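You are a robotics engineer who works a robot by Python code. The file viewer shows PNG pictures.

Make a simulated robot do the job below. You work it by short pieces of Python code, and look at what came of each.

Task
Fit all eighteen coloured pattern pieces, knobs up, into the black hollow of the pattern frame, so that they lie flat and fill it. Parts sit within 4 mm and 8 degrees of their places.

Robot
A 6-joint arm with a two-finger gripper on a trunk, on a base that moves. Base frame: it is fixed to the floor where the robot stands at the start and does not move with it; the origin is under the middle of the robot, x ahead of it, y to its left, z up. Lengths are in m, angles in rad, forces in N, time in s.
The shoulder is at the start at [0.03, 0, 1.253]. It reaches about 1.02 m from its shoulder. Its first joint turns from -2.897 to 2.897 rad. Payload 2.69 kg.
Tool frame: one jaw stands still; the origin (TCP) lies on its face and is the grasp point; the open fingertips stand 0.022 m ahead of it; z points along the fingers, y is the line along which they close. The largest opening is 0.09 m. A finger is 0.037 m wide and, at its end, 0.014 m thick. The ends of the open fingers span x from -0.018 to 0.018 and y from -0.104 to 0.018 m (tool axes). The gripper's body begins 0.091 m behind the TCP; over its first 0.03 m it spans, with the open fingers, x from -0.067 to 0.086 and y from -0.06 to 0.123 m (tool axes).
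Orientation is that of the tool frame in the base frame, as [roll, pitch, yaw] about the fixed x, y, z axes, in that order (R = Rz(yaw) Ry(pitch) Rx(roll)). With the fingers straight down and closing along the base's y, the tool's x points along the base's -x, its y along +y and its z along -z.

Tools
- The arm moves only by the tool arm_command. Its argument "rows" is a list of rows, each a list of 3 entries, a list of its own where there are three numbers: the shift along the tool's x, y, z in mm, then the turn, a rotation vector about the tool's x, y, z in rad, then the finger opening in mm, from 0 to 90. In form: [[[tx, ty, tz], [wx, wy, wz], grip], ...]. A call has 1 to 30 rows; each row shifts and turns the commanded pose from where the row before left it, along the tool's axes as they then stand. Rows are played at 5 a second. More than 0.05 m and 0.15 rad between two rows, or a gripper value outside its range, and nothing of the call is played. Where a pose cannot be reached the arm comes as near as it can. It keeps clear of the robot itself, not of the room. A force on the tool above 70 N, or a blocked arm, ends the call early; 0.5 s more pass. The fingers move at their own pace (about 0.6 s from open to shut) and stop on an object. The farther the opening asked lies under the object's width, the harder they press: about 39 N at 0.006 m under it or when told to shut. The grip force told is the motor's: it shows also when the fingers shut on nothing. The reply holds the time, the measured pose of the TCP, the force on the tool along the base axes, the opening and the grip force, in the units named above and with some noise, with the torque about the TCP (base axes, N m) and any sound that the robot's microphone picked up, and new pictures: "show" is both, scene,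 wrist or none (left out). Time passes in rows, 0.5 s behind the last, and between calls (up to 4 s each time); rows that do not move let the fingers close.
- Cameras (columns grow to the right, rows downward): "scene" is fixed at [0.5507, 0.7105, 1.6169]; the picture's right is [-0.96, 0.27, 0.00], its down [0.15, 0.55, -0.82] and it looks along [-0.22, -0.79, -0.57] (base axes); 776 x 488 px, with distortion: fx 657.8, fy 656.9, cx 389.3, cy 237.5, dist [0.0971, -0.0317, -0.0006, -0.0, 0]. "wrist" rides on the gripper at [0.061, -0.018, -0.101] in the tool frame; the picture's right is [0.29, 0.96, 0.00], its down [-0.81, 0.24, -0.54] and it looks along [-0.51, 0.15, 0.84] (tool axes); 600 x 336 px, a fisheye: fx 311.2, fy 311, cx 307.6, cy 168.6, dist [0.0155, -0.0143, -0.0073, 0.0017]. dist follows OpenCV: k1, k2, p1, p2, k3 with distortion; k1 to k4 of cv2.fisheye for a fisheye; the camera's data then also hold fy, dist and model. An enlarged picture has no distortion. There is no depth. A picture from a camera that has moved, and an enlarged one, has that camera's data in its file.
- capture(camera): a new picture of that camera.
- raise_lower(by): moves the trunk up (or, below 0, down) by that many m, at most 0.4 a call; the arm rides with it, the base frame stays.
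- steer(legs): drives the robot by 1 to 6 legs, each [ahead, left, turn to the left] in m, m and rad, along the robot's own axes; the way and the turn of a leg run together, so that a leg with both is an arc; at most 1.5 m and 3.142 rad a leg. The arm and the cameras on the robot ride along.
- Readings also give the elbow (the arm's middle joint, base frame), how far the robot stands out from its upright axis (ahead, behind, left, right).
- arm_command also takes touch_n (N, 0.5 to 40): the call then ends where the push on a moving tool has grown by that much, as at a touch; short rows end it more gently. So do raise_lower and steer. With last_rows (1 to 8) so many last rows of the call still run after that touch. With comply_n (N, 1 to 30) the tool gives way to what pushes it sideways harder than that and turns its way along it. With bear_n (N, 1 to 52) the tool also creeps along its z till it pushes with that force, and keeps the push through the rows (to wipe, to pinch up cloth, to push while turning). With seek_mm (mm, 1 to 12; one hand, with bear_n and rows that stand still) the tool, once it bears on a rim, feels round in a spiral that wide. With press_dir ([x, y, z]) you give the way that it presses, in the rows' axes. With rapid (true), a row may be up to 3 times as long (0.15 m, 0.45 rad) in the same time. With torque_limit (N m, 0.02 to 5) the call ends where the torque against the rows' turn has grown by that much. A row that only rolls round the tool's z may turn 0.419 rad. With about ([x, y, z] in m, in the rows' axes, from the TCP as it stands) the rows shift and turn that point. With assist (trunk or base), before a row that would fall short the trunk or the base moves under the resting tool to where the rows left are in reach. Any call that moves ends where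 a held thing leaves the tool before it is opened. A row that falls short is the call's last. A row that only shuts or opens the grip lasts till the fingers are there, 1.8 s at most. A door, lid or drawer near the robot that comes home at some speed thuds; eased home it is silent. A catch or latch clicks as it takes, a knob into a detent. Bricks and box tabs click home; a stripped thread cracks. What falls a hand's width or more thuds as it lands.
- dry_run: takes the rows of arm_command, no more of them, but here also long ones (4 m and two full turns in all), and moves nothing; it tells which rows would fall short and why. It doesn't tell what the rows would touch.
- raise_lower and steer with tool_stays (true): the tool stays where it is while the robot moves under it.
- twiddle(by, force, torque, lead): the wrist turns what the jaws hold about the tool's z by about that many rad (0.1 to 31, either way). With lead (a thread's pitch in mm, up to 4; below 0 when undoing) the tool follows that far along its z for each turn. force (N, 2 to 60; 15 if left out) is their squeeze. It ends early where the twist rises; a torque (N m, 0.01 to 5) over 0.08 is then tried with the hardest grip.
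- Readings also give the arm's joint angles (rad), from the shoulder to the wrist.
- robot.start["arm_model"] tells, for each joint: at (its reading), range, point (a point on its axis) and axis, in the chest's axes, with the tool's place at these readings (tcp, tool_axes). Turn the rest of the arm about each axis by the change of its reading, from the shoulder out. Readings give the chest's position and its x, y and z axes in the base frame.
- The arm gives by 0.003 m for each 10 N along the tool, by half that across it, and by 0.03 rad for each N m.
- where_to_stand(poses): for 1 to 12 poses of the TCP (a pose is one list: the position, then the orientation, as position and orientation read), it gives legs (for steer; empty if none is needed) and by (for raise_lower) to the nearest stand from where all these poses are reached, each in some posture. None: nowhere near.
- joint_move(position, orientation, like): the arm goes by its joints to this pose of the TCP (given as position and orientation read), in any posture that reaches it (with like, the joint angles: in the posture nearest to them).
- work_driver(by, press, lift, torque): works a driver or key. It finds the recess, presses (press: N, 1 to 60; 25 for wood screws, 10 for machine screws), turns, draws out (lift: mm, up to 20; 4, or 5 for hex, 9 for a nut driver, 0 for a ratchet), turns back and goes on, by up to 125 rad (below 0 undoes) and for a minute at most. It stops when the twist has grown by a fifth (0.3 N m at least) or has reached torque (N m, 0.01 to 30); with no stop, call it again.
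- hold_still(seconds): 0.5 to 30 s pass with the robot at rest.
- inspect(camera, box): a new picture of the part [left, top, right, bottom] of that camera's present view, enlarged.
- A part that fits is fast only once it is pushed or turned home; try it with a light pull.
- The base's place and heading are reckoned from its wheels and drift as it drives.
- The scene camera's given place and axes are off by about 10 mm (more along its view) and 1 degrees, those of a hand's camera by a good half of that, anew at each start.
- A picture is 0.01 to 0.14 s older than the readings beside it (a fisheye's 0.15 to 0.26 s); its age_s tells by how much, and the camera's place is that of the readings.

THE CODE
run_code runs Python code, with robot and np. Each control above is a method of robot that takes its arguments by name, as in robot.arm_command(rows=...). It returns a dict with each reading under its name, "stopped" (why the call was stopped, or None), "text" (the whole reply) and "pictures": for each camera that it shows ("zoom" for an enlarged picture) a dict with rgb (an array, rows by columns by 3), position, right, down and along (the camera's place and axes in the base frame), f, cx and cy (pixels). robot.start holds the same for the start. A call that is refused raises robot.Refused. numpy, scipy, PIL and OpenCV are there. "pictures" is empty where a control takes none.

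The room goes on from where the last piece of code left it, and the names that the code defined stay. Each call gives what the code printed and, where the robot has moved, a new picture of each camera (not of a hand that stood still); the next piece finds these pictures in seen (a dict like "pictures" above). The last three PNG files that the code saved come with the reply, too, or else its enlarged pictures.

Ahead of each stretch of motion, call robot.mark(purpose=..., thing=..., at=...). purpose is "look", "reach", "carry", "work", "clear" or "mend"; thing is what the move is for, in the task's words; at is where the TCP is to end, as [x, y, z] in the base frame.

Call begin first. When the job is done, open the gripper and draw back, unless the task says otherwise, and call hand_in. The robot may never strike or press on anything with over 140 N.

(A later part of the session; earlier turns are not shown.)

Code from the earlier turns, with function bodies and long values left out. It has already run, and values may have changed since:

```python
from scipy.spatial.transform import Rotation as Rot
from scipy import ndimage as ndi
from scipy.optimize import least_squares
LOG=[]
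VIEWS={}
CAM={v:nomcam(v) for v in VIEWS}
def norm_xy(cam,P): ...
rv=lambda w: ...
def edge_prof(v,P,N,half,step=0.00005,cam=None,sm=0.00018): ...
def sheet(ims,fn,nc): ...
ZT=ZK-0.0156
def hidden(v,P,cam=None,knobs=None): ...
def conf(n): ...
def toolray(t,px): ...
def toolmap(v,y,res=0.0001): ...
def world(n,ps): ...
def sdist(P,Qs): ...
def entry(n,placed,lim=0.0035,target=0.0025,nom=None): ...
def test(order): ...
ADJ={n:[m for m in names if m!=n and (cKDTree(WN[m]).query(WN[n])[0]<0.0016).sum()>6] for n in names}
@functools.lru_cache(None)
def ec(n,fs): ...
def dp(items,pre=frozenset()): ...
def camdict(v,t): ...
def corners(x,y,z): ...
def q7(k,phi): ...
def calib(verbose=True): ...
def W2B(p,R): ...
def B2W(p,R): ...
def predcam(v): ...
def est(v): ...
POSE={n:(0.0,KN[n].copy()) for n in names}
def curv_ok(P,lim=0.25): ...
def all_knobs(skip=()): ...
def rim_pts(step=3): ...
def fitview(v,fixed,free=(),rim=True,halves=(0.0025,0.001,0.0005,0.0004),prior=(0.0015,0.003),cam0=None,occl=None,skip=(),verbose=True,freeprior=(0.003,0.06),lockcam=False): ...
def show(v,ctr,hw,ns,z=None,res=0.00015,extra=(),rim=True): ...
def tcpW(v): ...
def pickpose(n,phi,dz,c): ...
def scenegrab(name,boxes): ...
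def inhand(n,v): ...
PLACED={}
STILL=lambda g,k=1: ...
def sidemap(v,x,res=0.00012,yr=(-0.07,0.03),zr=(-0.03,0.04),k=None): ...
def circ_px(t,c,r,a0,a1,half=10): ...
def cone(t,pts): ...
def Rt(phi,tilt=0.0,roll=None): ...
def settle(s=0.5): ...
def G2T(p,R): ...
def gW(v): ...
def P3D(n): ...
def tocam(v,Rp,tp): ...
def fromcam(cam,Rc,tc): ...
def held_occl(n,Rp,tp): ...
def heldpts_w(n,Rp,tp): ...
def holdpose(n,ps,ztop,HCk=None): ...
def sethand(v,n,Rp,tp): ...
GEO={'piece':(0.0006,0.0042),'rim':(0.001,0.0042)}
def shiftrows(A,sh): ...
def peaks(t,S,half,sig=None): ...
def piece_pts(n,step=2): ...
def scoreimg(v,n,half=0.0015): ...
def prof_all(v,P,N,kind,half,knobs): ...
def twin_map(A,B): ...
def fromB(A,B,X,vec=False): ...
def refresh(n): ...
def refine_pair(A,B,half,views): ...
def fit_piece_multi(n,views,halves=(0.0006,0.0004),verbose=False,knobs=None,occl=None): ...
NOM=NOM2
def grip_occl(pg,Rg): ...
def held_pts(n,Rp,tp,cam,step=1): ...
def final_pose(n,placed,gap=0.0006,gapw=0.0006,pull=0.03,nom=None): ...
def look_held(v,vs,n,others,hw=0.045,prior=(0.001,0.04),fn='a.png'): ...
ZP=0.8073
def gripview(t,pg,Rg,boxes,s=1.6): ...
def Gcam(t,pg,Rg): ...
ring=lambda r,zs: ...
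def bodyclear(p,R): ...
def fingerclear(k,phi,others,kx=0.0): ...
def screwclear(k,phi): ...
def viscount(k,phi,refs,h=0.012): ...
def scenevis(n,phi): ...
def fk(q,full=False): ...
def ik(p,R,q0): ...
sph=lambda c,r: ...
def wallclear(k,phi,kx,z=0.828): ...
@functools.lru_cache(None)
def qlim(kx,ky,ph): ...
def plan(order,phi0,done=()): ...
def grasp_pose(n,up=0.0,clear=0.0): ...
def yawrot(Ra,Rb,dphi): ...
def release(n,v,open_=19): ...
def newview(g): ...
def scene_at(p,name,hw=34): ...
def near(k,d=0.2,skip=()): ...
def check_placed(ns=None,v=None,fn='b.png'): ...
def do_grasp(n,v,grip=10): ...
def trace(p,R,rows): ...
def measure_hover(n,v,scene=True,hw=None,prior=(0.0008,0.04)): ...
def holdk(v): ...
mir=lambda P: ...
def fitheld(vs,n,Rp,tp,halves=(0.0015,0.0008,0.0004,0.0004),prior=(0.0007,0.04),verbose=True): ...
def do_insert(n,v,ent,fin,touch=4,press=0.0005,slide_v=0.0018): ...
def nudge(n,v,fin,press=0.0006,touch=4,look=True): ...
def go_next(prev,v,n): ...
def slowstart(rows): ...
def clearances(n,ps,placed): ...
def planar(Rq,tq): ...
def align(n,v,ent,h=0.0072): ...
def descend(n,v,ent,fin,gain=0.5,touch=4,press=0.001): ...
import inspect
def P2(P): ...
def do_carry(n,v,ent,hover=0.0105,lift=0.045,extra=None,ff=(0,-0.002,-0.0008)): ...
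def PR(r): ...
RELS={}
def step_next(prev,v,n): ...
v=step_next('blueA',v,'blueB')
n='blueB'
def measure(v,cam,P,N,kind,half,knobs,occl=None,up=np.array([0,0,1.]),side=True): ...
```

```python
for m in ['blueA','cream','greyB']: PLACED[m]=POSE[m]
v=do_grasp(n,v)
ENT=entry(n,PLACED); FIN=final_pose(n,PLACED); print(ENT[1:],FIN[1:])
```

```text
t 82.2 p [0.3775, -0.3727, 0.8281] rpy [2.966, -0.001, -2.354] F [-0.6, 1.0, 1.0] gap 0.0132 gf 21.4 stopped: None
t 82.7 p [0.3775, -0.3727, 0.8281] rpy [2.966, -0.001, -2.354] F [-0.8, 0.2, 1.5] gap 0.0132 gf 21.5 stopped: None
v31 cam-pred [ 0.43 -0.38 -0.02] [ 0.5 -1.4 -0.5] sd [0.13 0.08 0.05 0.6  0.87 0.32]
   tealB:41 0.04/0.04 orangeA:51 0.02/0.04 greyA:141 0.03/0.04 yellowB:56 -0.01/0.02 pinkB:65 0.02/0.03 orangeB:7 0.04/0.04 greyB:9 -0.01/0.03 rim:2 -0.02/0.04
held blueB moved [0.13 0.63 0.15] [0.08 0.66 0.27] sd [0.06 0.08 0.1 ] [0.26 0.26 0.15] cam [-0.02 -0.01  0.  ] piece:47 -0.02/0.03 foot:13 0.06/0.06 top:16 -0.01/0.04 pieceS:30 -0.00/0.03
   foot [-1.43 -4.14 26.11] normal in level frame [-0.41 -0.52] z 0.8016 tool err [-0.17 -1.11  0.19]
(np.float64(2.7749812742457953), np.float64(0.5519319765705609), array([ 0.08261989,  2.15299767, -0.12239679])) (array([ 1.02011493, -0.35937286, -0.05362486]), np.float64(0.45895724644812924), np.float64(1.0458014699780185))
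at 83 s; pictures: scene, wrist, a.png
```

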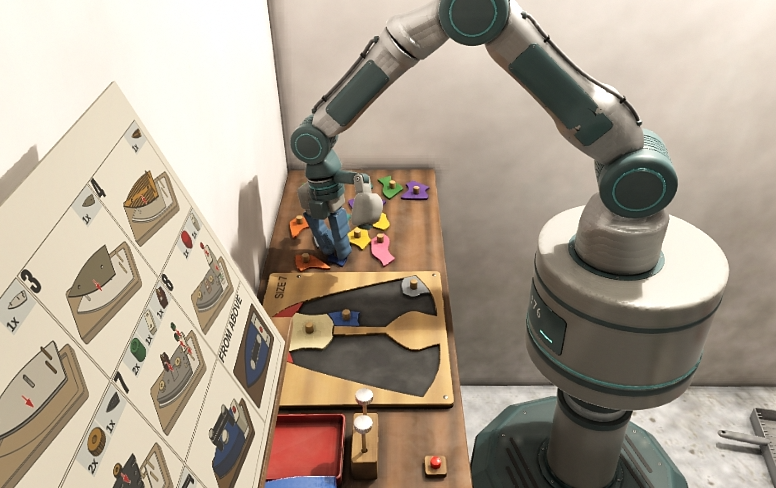

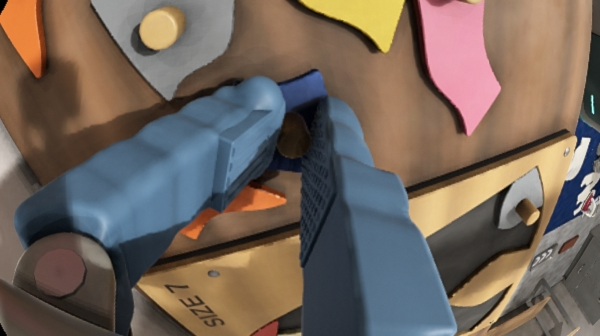

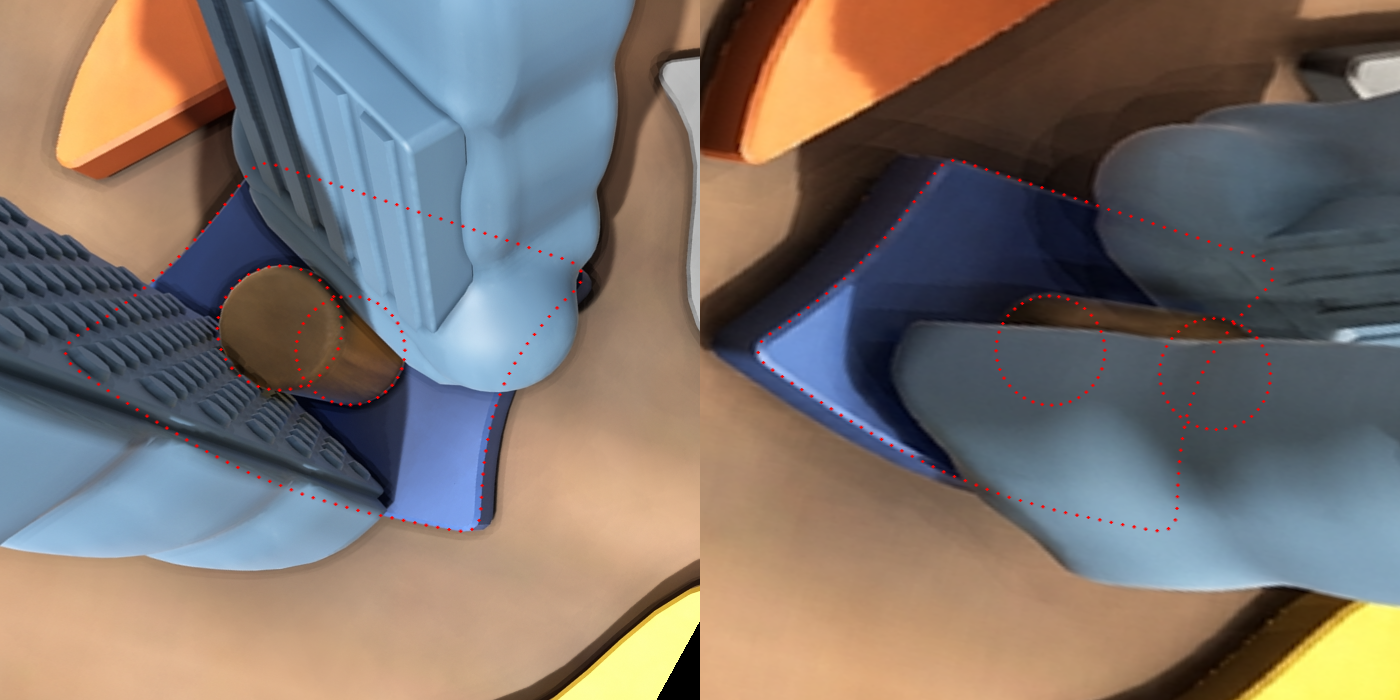

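```python
v=do_carry(n,v,ENT[0],ff=(0.0005,-0.0015,0)); Rq,tq=measure_hover(n,v)
print(clearances(n,planar(Rq,tq),PLACED), (tq[2]-ZP)*1e3)
```

```text
rows 15 wall clearance on the way 72 mm q5,q6,q7 range [ 0.08  0.56 -1.26] [0.25 0.98 0.58]
t 86.3 p [0.4228, -0.1074, 0.8443] rpy [2.982, 0.009, 2.459] F [0.5, -0.2, -0.3] gap 0.0132 gf 21.0 stopped: None
t 86.8 p [0.423, -0.1075, 0.8443] rpy [2.982, 0.009, 2.459] F [0.1, 0.0, -0.3] gap 0.0132 gf 21.6 stopped: None
v32 cam-pred [-0.7   0.21  0.27] [-1.   2.5  1.5] sd [0.2  0.11 0.06 0.65 0.81 1.01]
   blueA:10 0.12/0.14 cream:6 -0.20/0.20 red:5 -0.05/0.05 greyB:7 -0.03/0.03 rim:127 -0.01/0.04
held blueB moved [ 0.33  0.01 -0.18] [ 1.16 -1.13  0.21] sd [0.12 0.14 0.14] [0.66 0.54 0.42] cam [ 0.15 -0.03  0.02] piece:45 -0.01/0.03 foot:10 0.09/0.09 top:15 -0.02/0.03 pieceS:28 -0.01/0.07
   normal [-0.96 -0.88] knob [ 0.4209 -0.113   0.8177] yaw -83.50
   tool err [-1.22 -0.79  0.08] [-4.9  3.3  7. ]
{'rim': 1.59, 'cream': 3.3} 10.431959102096267
at 87 s; pictures: scene, wrist, a.png
```

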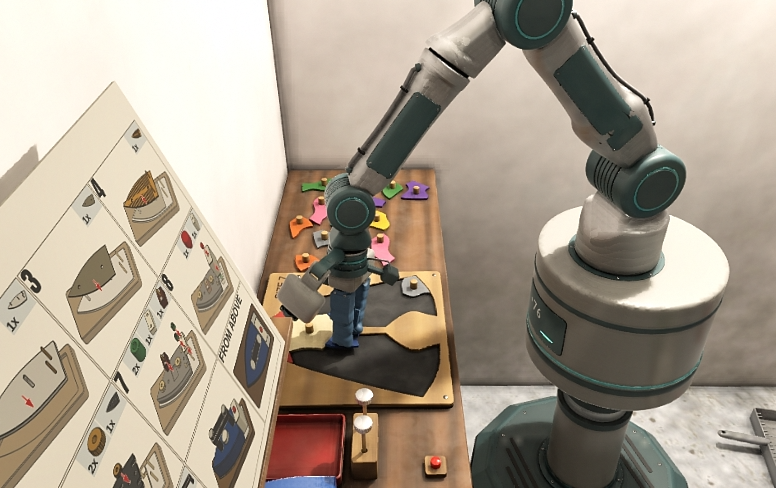

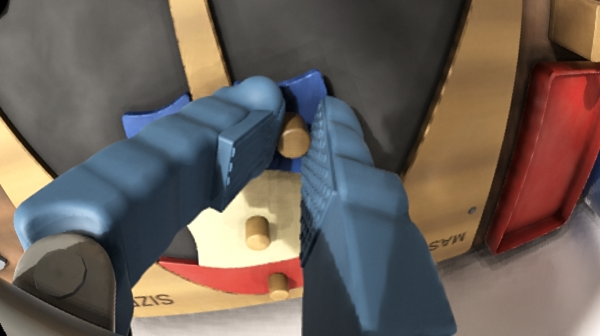

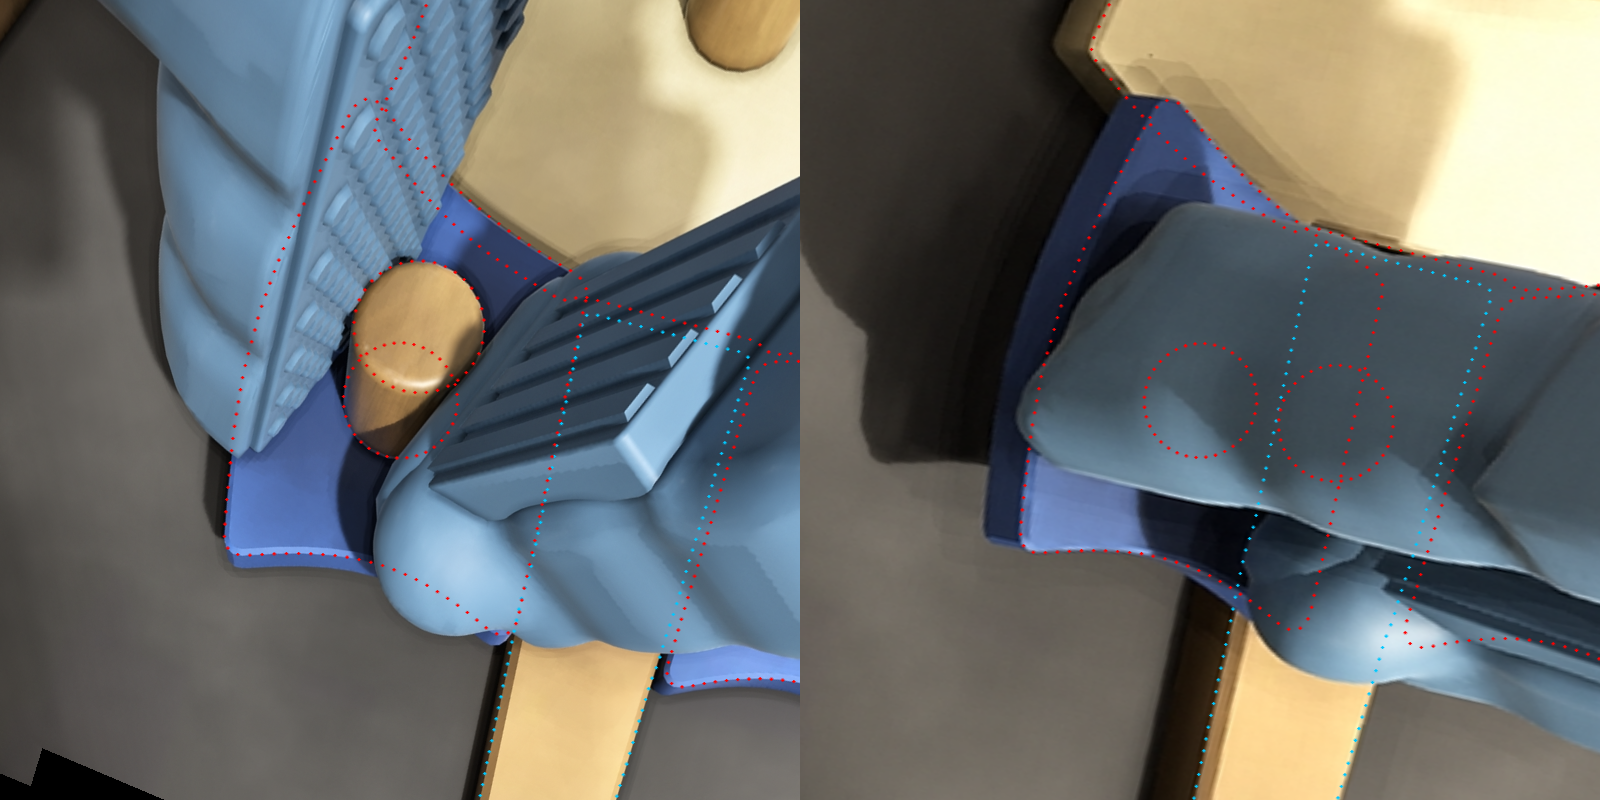

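```python
FIN=final_pose(n,PLACED,gap=0.0007,gapw=0.0006); print(FIN[1:])
v=do_insert(n,v,ENT[0],FIN[0],press=0.0009)
print(clearances(n,POSE[n],PLACED), ((POSE[n][1]-NOM[n][1])*1e3).round(2))
```

```text
(array([ 0.92125091, -0.32985442, -0.04398502]), np.float64(0.4585929188142129), np.float64(1.1432760237730946))
t 88.6 p [0.4252, -0.1088, 0.8327] rpy [3.004, 0.008, 2.442] F [-0.8, -0.8, 3.1] gap 0.0132 gf 21.2 stopped: None
t 89.1 p [0.4252, -0.1089, 0.8327] rpy [3.004, 0.008, 2.442] F [-0.4, -0.6, 2.8] gap 0.0128 gf 22.0 stopped: None
v33 cam-pred [0.14 0.12 0.73] [-0.1  3.1 -0. ] sd [0.23 0.12 0.07 0.81 1.18 1.07]
   blueA:6 0.15/0.15 cream:0 -0.19/0.19 red:0 -0.06/0.06 greyB:0 -0.10/0.10 rim:117 -0.00/0.04
held blueB moved [ 0.11  0.   -0.04] [ 0.39 -0.18 -0.01] sd [0.11 0.12 0.14] [0.55 0.46 0.34] cam [ 0.11 -0.02  0.02] piece:46 -0.02/0.03 foot:16 0.07/0.07 top:17 -0.00/0.02 pieceS:25 -0.02/0.06
   normal [-0.28 -0.46] knob [ 0.4236 -0.1146  0.8074] yaw -84.48
   tool err [ 0.75 -0.03  1.04] [ 1.1 -1.6 -9.1]
   FINAL off aim [0.79 0.09] -0.49 deg top above seated level -0.17..0.29 mm
{'rim': 0.72, 'cream': -0.07} [ 1.71 -0.24]
at 89 s; pictures: scene, wrist, a.png
```

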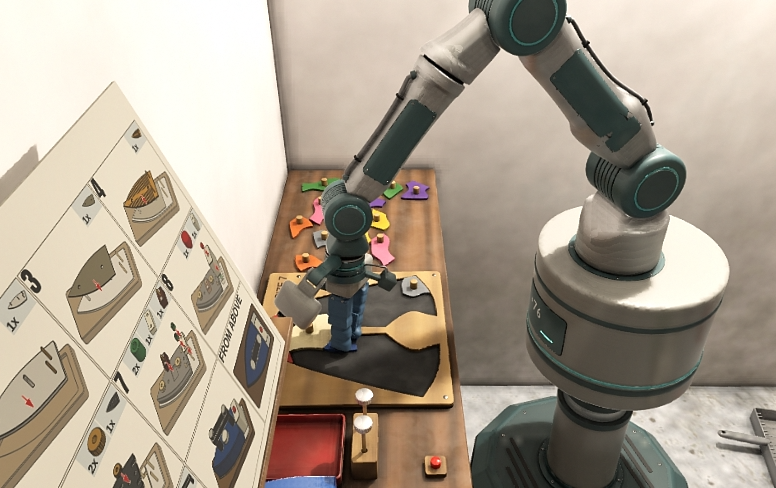

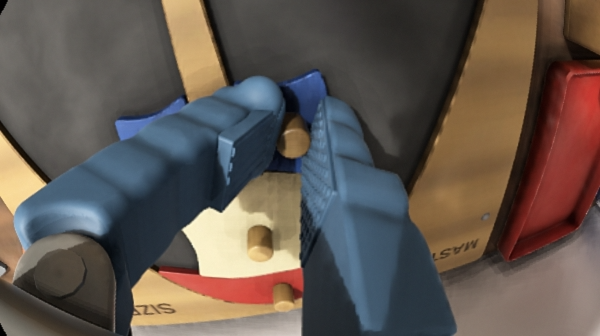

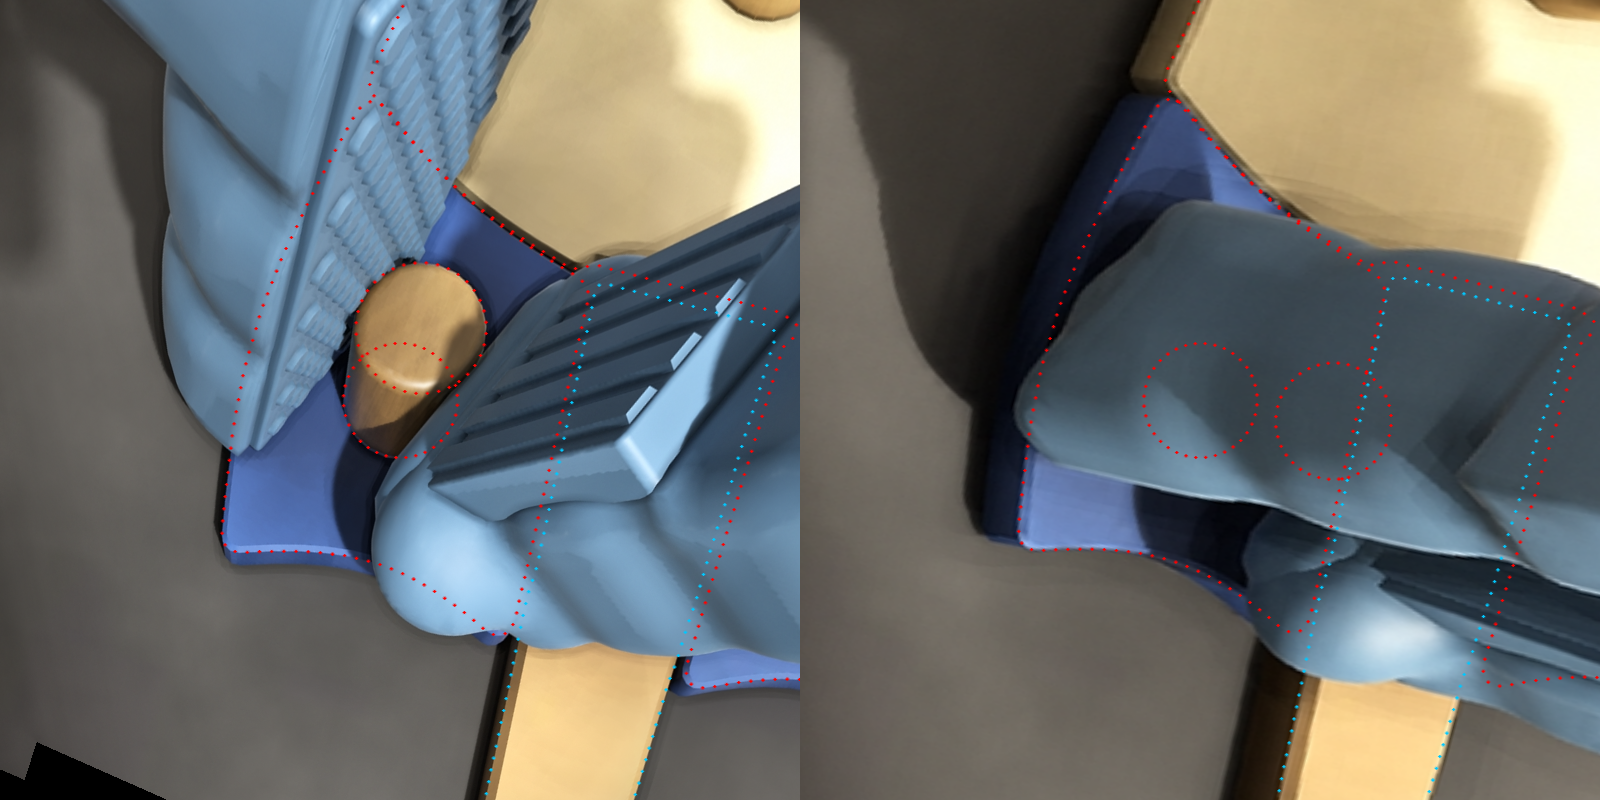

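```python
def forecast(placed,order,gap=0.0006):
    pl=dict(placed)
    for m in order:
        if m in pl: continue
        e=entry(m,pl); f=final_pose(m,pl,gap=gap,gapw=0.0006)
        print('%-8s entry clr %.2f shift %s | final %s gaps %.2f..%.2f'%(m,e[1],e[3].round(1),f[1].round(2),f[2],f[3])); pl[m]=f[0]
ORDER=['blueA','blueB','tealA','tealB','orangeB','orangeA','yellowA','yellowB','greenB','greenL','pinkA','pinkB','purpleA','greyA','purpleB']
pl=dict(PLACED); pl[n]=POSE[n]; forecast(pl,ORDER)
v=step_next('blueB',v,'tealA'); n='tealA'
```

```text
tealA    entry clr 2.46 shift [0.2 3.5 0. ] | final [ 1.04 -0.55  0.32] gaps 0.38..1.88
tealB    entry clr 2.20 shift [-1.8 -3.1 -0. ] | final [ 1.05  0.11 -0.28] gaps 0.39..1.51
orangeB  entry clr 1.10 shift [-3.5 -0.  -0.2] | final [0.85 0.35 0.3 ] gaps 0.52..0.97
orangeA  entry clr 0.63 shift [-2.8  2.2  0.3] | final [0.32 0.15 0.06] gaps 0.21..1.68
yellowA  entry clr 1.08 shift [-3.   1.8  1.1] | final [ 0.32  0.03 -0.1 ] gaps 0.31..1.41
yellowB  entry clr 0.93 shift [-3.5 -0.3 -1.1] | final [ 0.49 -0.38 -0.16] gaps 0.30..1.93
greenB   entry clr 1.47 shift [-3.5  0.5 -0.6] | final [ 0.68 -0.24 -0.17] gaps 0.51..1.90
greenL   entry clr 1.35 shift [-3.3  1.3  0.2] | final [ 0.65 -0.17 -0.05] gaps 0.58..1.31
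pinkA    entry clr 1.97 shift [-2.3  2.7  3.6] | final [ 0.8  -0.39 -0.11] gaps 0.51..1.12
pinkB    entry clr 0.90 shift [ 0.5  0.  -0.2] | final [ 0.61 -0.21 -0.27] gaps 0.73..2.02
purpleA  entry clr 0.82 shift [ 0.1 -0.2  0. ] | final [ 0.2  -0.19  0.06] gaps 0.77..1.90
greyA    entry clr 1.75 shift [-1.3 -3.3  0.4] | final [ 0.52  0.13 -0.1 ] gaps 0.45..1.71
purpleB  entry clr 0.90 shift [ 0.4  0.1 -0.2] | final [ 0.4   0.04 -0.13] gaps 0.85..1.81
t 90.0 p [0.4247, -0.1097, 0.834] rpy [3.002, 0.005, 2.441] F [-0.4, -0.2, 2.8] gap 0.0184 gf 0.1 stopped: None
rows 17 detour 0 wall clearance 37 q5,q6,q7 [0.17 0.57 0.52] [0.21 0.71 0.63]
t 93.9 p [0.2727, -0.6401, 0.8518] rpy [2.966, 0.0, 1.489] F [-0.7, -0.5, 1.0] gap 0.0184 gf 0.1 stopped: None
t 94.4 p [0.2724, -0.6395, 0.8523] rpy [2.966, 0.002, 1.489] F [0.0, 0.1, 0.1] gap 0.0184 gf 0.1 stopped: None
v34 cam-pred [ 0.53 -1.49  0.02] [1.8 2.9 0.6] sd [0.11 0.15 0.05 0.98 0.54 0.31]
   greenL:33 0.09/0.09 tealA:50 0.05/0.05 greenB:129 0.05/0.05 purpleA:136 0.01/0.05 pinkA:45 0.01/0.06 purpleB:46 0.05/0.05
he [ 0.0576 -0.0186 -0.1022] [-4.6  0.2 10. ] Y [-2.4  2.3  1.5  0.1  1.  -4.8 -2.4] rms [0.46 0.56 0.42 1.16 1.26 0.78]
reach err [ 1.9  -1.78 -2.14] [ 2.3 -1.3  7.9]
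blueB moved [-0.06  0.11] -0.07 deg w 176 mad 0.05
      off nominal [ 1.66 -0.13] -0.66 deg
cream moved [-0.01 -0.43] -0.00 deg w 254 mad 0.04
      off nominal [ 1.28 -0.23] -0.08 deg
release shift in tool x,y [0.11 0.05] {'rim': 0.79, 'cream': 0.34}
at 94 s; pictures: scene, wrist, a.png
```

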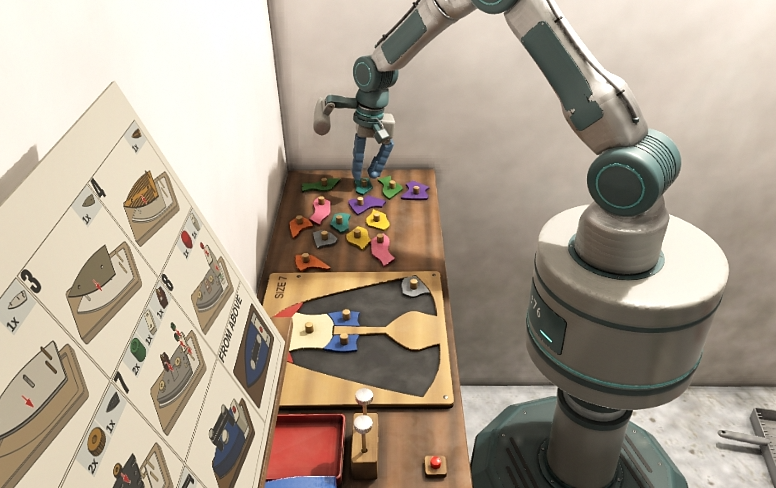

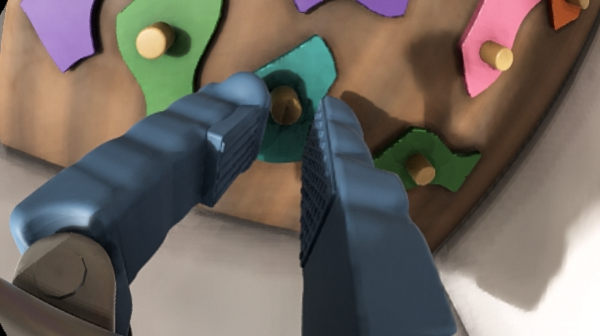

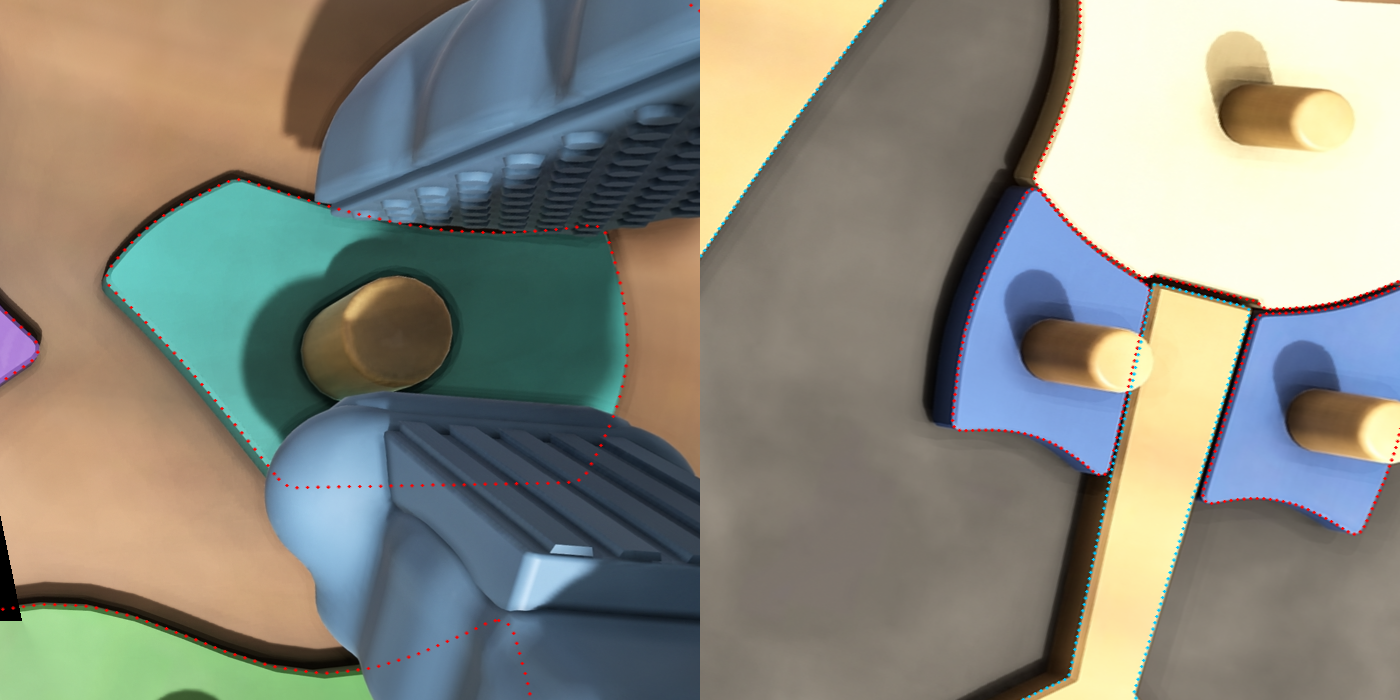

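```python
v=do_grasp(n,v)
ENT=entry(n,PLACED); FIN=final_pose(n,PLACED); print(ENT[1:],FIN[1:])
```

```text
t 96.1 p [0.2726, -0.6379, 0.8261] rpy [2.957, 0.001, 1.482] F [-0.7, 1.1, 2.4] gap 0.0132 gf 21.9 stopped: None
t 96.6 p [0.2725, -0.6379, 0.826] rpy [2.959, 0.001, 1.482] F [-1.9, 0.7, 3.7] gap 0.0132 gf 22.8 stopped: None
v35 cam-pred [ 0.1  -0.13  1.22] [0.5 1.1 0.1] sd [0.1  0.17 0.05 1.33 0.54 0.37]
   greenL:18 0.10/0.10 greenB:121 0.05/0.05 purpleA:107 0.03/0.06 pinkA:30 0.02/0.04 purpleB:67 0.02/0.04
held tealA moved [ 0.15 -0.49 -0.18] [ 0.   -0.38  0.66] sd [0.09 0.09 0.11] [0.12 0.31 0.2 ] cam [-0.01 -0.01 -0.02] piece:75 -0.00/0.02 foot:13 0.05/0.05 top:15 0.04/0.04 pieceS:21 0.04/0.06
   foot [-0.49 -4.31 25.88] normal in level frame [-0.04 -0.38] z 0.8012 tool err [-1.18  0.13 -0.4 ]
(np.float64(2.451241444728045), np.float64(0.7490090882966571), array([ 0.16352863,  3.51358919, -0.00622574])) (array([ 0.98259489, -0.53520438,  0.30244692]), np.float64(0.3946670984467085), np.float64(1.9031074450343064))
at 97 s; pictures: scene, wrist, a.png
```

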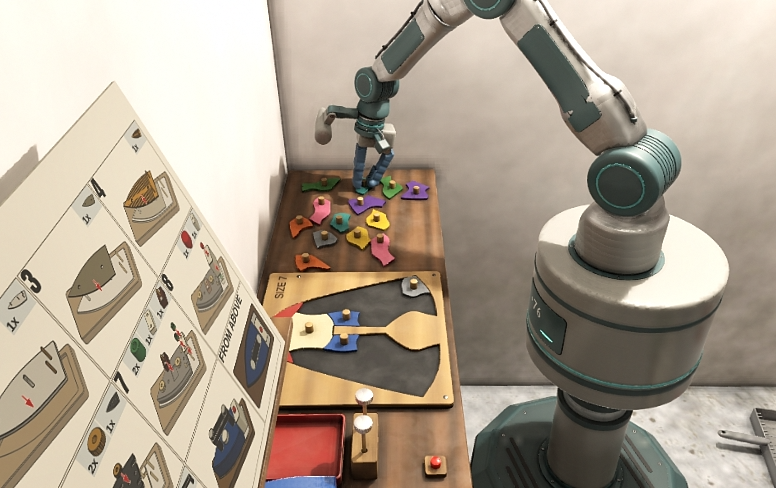

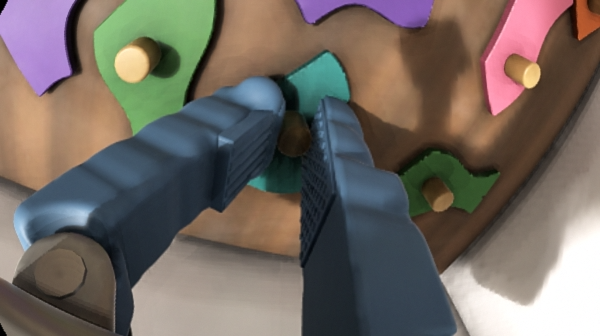

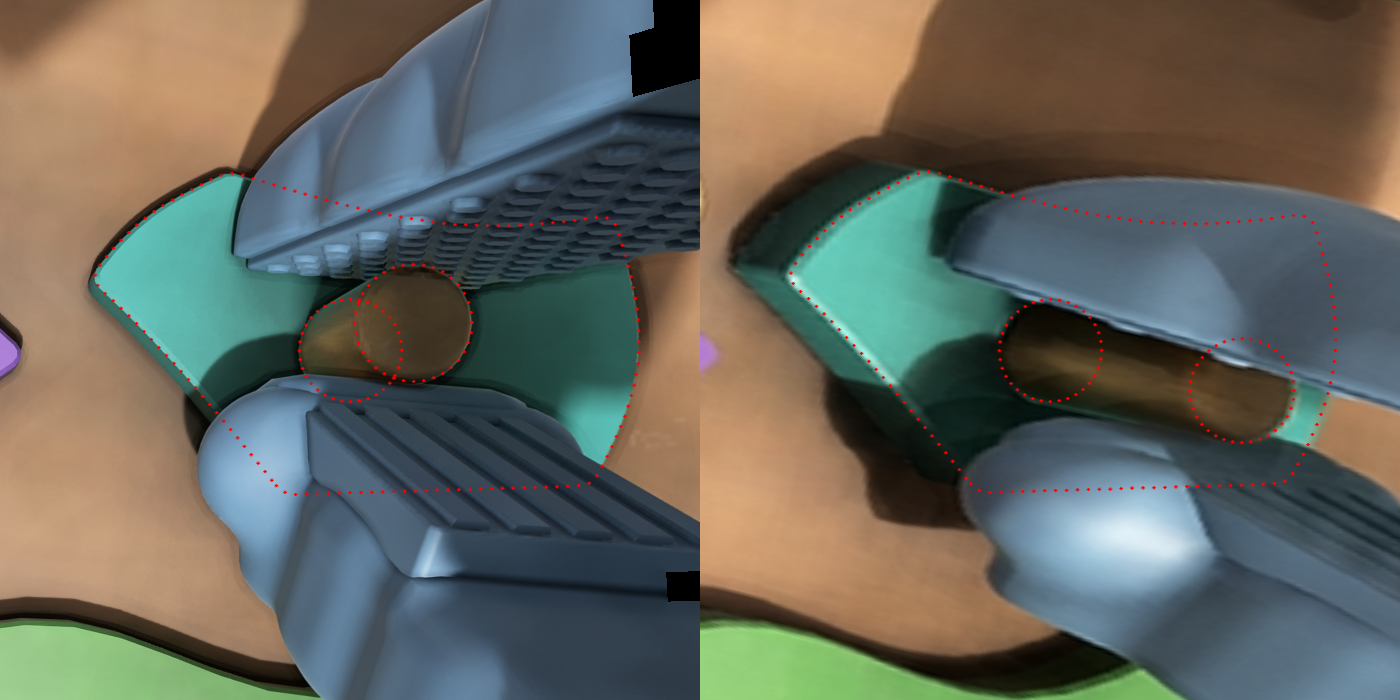

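```python
v=do_carry(n,v,ENT[0],ff=(0.0005,-0.0015,0)); Rq,tq=measure_hover(n,v)
print(clearances(n,planar(Rq,tq),PLACED), (tq[2]-ZP)*1e3)
```

```text
rows 18 wall clearance on the way 37 mm q5,q6,q7 range [0.21 0.54 0.12] [0.32 0.71 0.58]
t 101.4 p [0.367, -0.0935, 0.841] rpy [2.973, -0.001, 2.811] F [-0.1, 0.6, -1.0] gap 0.0132 gf 22.2 stopped: None
t 101.9 p [0.3669, -0.0935, 0.8411] rpy [2.973, -0.001, 2.811] F [-0.3, -0.1, 0.2] gap 0.0132 gf 22.0 stopped: None
v36 cam-pred [ 0.23 -0.05  0.31] [ 1.1 -0.1  0.8] sd [0.13 0.1  0.05 0.51 0.79 0.39]
   cream:10 0.05/0.05 blueB:20 0.02/0.06 greyB:32 -0.05/0.08 rim:153 -0.00/0.04
held tealA moved [ 0.12  0.16 -0.15] [ 0.02 -0.07  0.11] sd [0.07 0.07 0.09] [0.28 0.13 0.14] cam [ 0.05  0.02 -0.  ] piece:72 0.01/0.02 foot:3 0.16/0.16 top:16 0.01/0.04 pieceS:42 0.03/0.05
   normal [0.11 0.18] knob [ 0.3665 -0.0994  0.8151] yaw 76.58
   tool err [ 3.89 -0.95 -2.62] [-3.5  3.3 -8.1]
{'rim': 3.99, 'blueB': -1.38} 7.7700082381045865
at 102 s; pictures: scene, wrist, a.png
```

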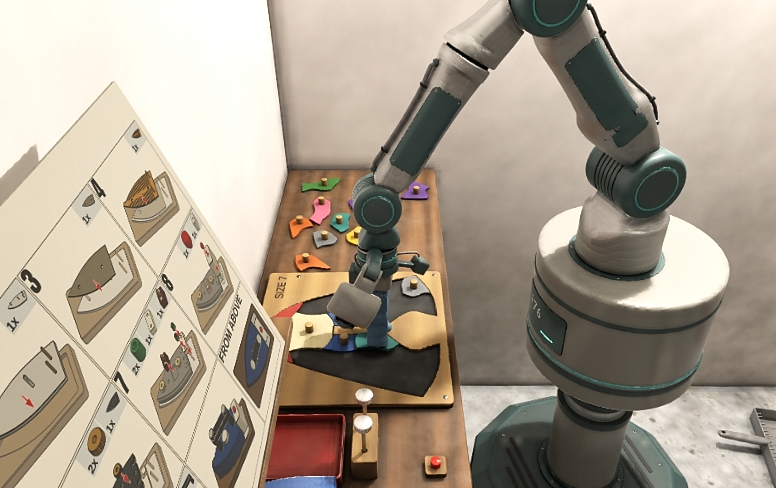

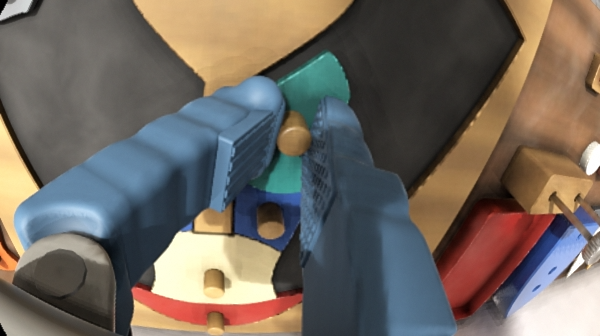

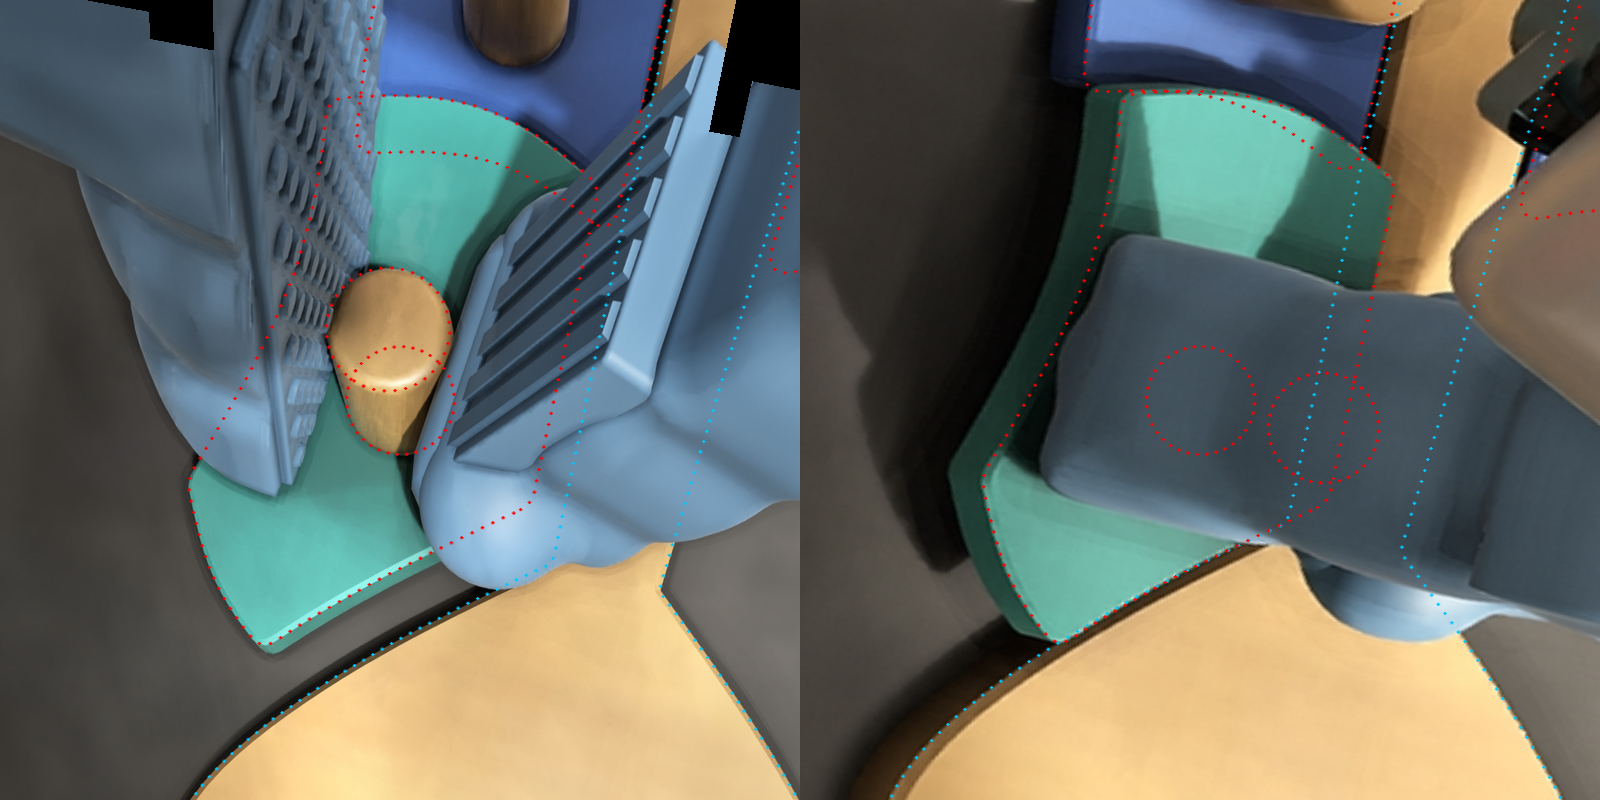

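```python
CH={'i0':14}
def chain():
    p,R=np.zeros(3),np.eye(3); out={CH['i0']:(p,R)}
    for i in range(CH['i0']+1,len(LOG)):
        for t,w,g in LOG[i][0]: p=p+R@np.array(t)*1e-3; R=R@rv(w)
        out[i]=(p,R)
    return out
def cmdpose(verbose=False):
    C=chain(); p0,R0=PR(LOG[CH['i0']][2])
    def errs(x):
        R_=rv(x[3:])@R0; e=[]
        for i,(p,R) in C.items():
            pm,Rm=PR(LOG[i][2]); e.append(np.r_[pm-(p0+x[:3]+R_@p),Rot.from_matrix(Rm@(R_@R).T).as_rotvec()])
        return np.array(e)
    x=least_squares(lambda x:(errs(x)/([0.001]*3+[0.004]*3)).ravel(),np.zeros(6),x_scale=1e-3).x; R_=rv(x[3:])@R0
    CH['abs']={i:(p0+x[:3]+R_@p,R_@R) for i,(p,R) in C.items()}
    if verbose: print((x*1e3).round(1)); print((errs(x)*1e3).round(1)); print('rms',(np.sqrt((errs(x)**2).mean(0))*1e3).round(2))
    return CH['abs'][len(LOG)-1]
cmdpose(True)
tl=np.array([l[2]['time_s'] for l in LOG])
for u in VIEWS:
    if u[0]=='v' and u[1:].isdigit() and int(u[1:])>=13 and u in CAM:
        t=VIEWS[u]['r']['time_s']; i=np.nonzero(tl<=t)[0][-1]
        if i<CH['i0']: continue
        pc,Rc=B2W(*CH['abs'][i]); p,R=tcpW(u); print(u,i,len(LOG[i][0]),p.round(2),((p-pc)*1e3).round(1),(Rot.from_matrix(R@Rc.T).as_rotvec()*1e3).round(1), np.round(VIEWS[u]['r']['contact_force'],1))
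```

```text
[-0.2  0.8  0.4  3.7 -1.6  0.8]
[[ 0.2 -0.8 -0.4 -3.7  1.6 -0.8]
 [-0.6  1.  -1.1 -3.1  0.4  3.2]
 [ 0.1  0.2  0.5  1.7  0.2  1.7]
 [ 0.7 -0.1  0.2 -5.4 -3.9  0.6]
 [-0.5  1.9 -0.3 -7.2 -1.7  0.6]
 [-1.2  0.5 -2.9 -2.6  3.9 -0.7]
 [-1.   0.1 -1.8 -0.   2.8  0.1]
 [-0.4  1.3  0.3  2.5 -2.1  0.9]
 [-1.5  0.2  1.2  0.9 -0.3  0.9]
 [ 0.3  0.7  0.9 -1.5  3.8  0.3]
 [ 0.5  0.5  1.4 -2.  -0.8  1.3]
 [ 1.8 -0.2 -0.3 -3.  -0.8  1.2]
 [-0.3  0.3 -0.7  4.9  1.1  2. ]
 [ 0.5 -0.9 -0.2 -0.2  2.8 -1.3]
 [ 0.2  0.8 -0.8 -1.  -1.4 -2.5]
 [ 0.7  0.4  0.   2.   2.8 -2.1]
 [ 0.1 -0.   0.7  3.4  2.  -3.7]
 [-0.4 -1.5  0.   3.4  4.8 -3.6]
 [ 0.1  1.3 -0.2  4.7  4.6 -3. ]
 [ 0.1 -0.2  0.5  0.5  4.7  0.8]
 [ 0.4 -0.3  0.5 -2.8  3.1  5.2]
 [ 0.4 -0.5  0.4 -4.   0.9 -3.7]
 [-0.7 -2.1  1.1 -0.5  2.  -4.6]
 [ 0.7 -1.2  1.9 -0.7 -0.1  2.7]
 [-0.4 -0.7 -0.1 -0.4 -9.   3.3]
 [ 0.  -0.7 -0.7 -3.6 -1.8 -5.2]]
rms [0.68 0.89 1.   3.09 3.12 2.63]
v15 14 7 [ 0.22 -0.35  0.83] [-0.5 -0.9  0. ] [-3.8  1.9 -0.3] [ 0.  -1.5 -0.1]
v16 15 13 [ 0.52 -0.16  0.84] [ 0.   0.9 -1. ] [-0.2 -1.7  2.7] [-0.1  0.1 -0.3]
v17 16 9 [ 0.53 -0.17  0.83] [-0.5  0.2  0.8] [ 2.  -1.1  2.7] [-0.9  0.6 -0.1]
v18 17 2 [ 0.53 -0.17  0.83] [-0.6  0.6  1.4] [-3.5 -3.8  1.6] [-1.8 -0.2  3.6]
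v19 19 15 [ 0.19 -0.49  0.85] [-1.2  0.  -1.5] [-3.3  1.4 -1.6] [-0.1 -0.2 -1.2]
v20 20 6 [ 0.19 -0.48  0.83] [-0.4 -0.4 -0.7] [ 1.   3.9 -1.1] [0.  0.2 1.7]
v21 21 15 [ 0.48 -0.15  0.85] [-1.   1.3 -0.3] [ 1.6 -2.9  0.2] [0.5 0.9 0.2]
v22 22 3 [ 0.48 -0.16  0.84] [-1.1  0.7  0.1] [0.6 0.  0.7] [ 0.1 -0.8 -0.4]
v23 23 6 [ 0.48 -0.16  0.83] [-0.3  0.1  1.1] [0.1 4.2 0.1] [-2.3  0.9  1.9]
v24 24 1 [ 0.48 -0.16  0.83] [-0.2 -0.1  1.7] [-1.2 -1.2 -0.8] [-2.4 -1.9  2.9]
v25 26 16 [ 0.33 -0.62  0.85] [-1.6  0.7  0.8] [2.7 0.6 0.9] [-0.4 -0.1  0. ]
v26 27 6 [ 0.33 -0.62  0.83] [-0.3 -0.7  0.5] [ 0.4  4.2 -2.5] [0.3 0.1 1. ]
v27 28 15 [ 0.4  -0.17  0.84] [ 0.1  1.3 -1.1] [-1.2  1.7 -1.7] [-0.2  0.6 -0.5]
v28 29 7 [ 0.41 -0.17  0.83] [-0.1  0.7  0. ] [ 0.2  5.8 -2.6] [-0.6  0.6  0. ]
v29 30 2 [ 0.41 -0.17  0.83] [-0.5  0.1  0.9] [ 0.9  5.  -3.3] [-0.3 -0.1  0.8]
v30 32 9 [ 0.38 -0.38  0.85] [0.6 0.6 0.5] [ 2.5  2.2 -2.5] [ 0.1  0.1 -0.5]
v31 33 6 [ 0.38 -0.38  0.83] [ 0.4 -0.5  0.8] [ 1.   2.8 -1.8] [-0.8  0.2  1.5]
v32 34 15 [ 0.42 -0.11  0.84] [-1.  -0.3  0.9] [-3.5  4.6  5.2] [ 0.1  0.  -0.3]
v33 35 8 [ 0.43 -0.11  0.83] [-0.3 -0.4  1.9] [-2.4  3.  -3.9] [-0.4 -0.6  2.8]
v34 37 17 [ 0.28 -0.64  0.85] [-0.  -0.2  2.1] [-1.2  2.2  3.7] [0.  0.1 0.1]
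v35 38 6 [ 0.28 -0.64  0.83] [-1.3 -0.1  1.7] [ 1.  -4.1  3.7] [-1.9  0.7  3.7]
v36 39 18 [ 0.37 -0.09  0.84] [-0.2 -0.5  0. ] [-2.5 -0.8 -4.4] [-0.3 -0.1  0.2]
at 102 s; pictures: none, as the robot has not moved
```

```python
def start(v,k=0.3,off=None):
    pc,Rc=B2W(*cmdpose()); p,R=tcpW(v)
    if off is None: off=np.array([-0.0004,0.00015,0.0002]) if pc[1]>-0.3 else np.array([-0.0004,-0.0002,0.0003])
    k=np.array(k)*np.ones(3); kr=k[0]
    return pc+off+k*(p-pc-off),rv(kr*Rot.from_matrix(R@Rc.T).as_rotvec())@Rc
import re
def patch(fn,old,new):
    src=SRC.get(fn) or inspect.getsource(globals()[fn]); assert old in src,(fn,old); src=src.replace(old,new); SRC[fn]=src; exec(src,globals())
SRC={}
patch('do_carry','p0,R0=tcpW(v);','p0,R0=start(v,0);'); patch('do_carry','ff=(0,-0.002,-0.0008)','ff=(0,0,0)')
patch('do_grasp','p0,R0=tcpW(v);','p0,R0=start(v,(0.3,0.3,0.7));')
patch('do_insert','p0,R0=tcpW(v);','p0,R0=start(v,0.3);')
patch('align','p0,R0=tcpW(v);','p0,R0=start(v,0.3);')
patch('release','p0,R0=tcpW(v)\n','p0,R0=start(v,0)\n')
FIN=final_pose(n,PLACED,gap=0.0008,gapw=0.0006); print(FIN[1:])
v=do_insert(n,v,ENT[0],FIN[0],press=0.0006)
print(clearances(n,POSE[n],PLACED), ((POSE[n][1]-NOM[n][1])*1e3).round(2))
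```

```text
(array([ 0.8610165 , -0.49498451,  0.27459511]), np.float64(0.41419569414373913), np.float64(2.018195814178432))
t 104.0 p [0.3653, -0.0968, 0.8349] rpy [2.973, -0.004, 2.829] F [-0.3, -0.6, -0.3] gap 0.0132 gf 22.3 stopped: None
t 104.5 p [0.3652, -0.0968, 0.8349] rpy [2.973, -0.004, 2.829] F [0.4, -1.3, 2.0] gap 0.0132 gf 22.0 stopped: None
v37 cam-pred [-0.7  -0.38  0.27] [ 0.6 -0.9  0.7] sd [0.14 0.1  0.06 0.52 0.86 0.48]
   cream:5 0.09/0.10 blueB:21 0.00/0.13 greyB:29 -0.06/0.10 rim:135 0.01/0.04
held tealA moved [ 0.11  0.06 -0.1 ] [ 0.18 -0.24 -0.01] sd [0.07 0.07 0.09] [0.28 0.12 0.13] cam [0.06 0.01 0.  ] piece:74 0.00/0.02 foot:3 0.10/0.14 top:13 0.01/0.04 pieceS:41 0.01/0.04
   normal [-0.05 -0.05] knob [ 0.3637 -0.103   0.8073] yaw 77.59
   tool err [ 0.35 -0.44  0.69] [-2.4  3.5  2.1]
   FINAL off aim [ 0.35 -0.46] 0.11 deg top above seated level -0.01..0.05 mm
{'rim': -0.01, 'blueB': 0.35} [ 1.21 -0.95]
at 104 s; pictures: scene, wrist, a.png
```

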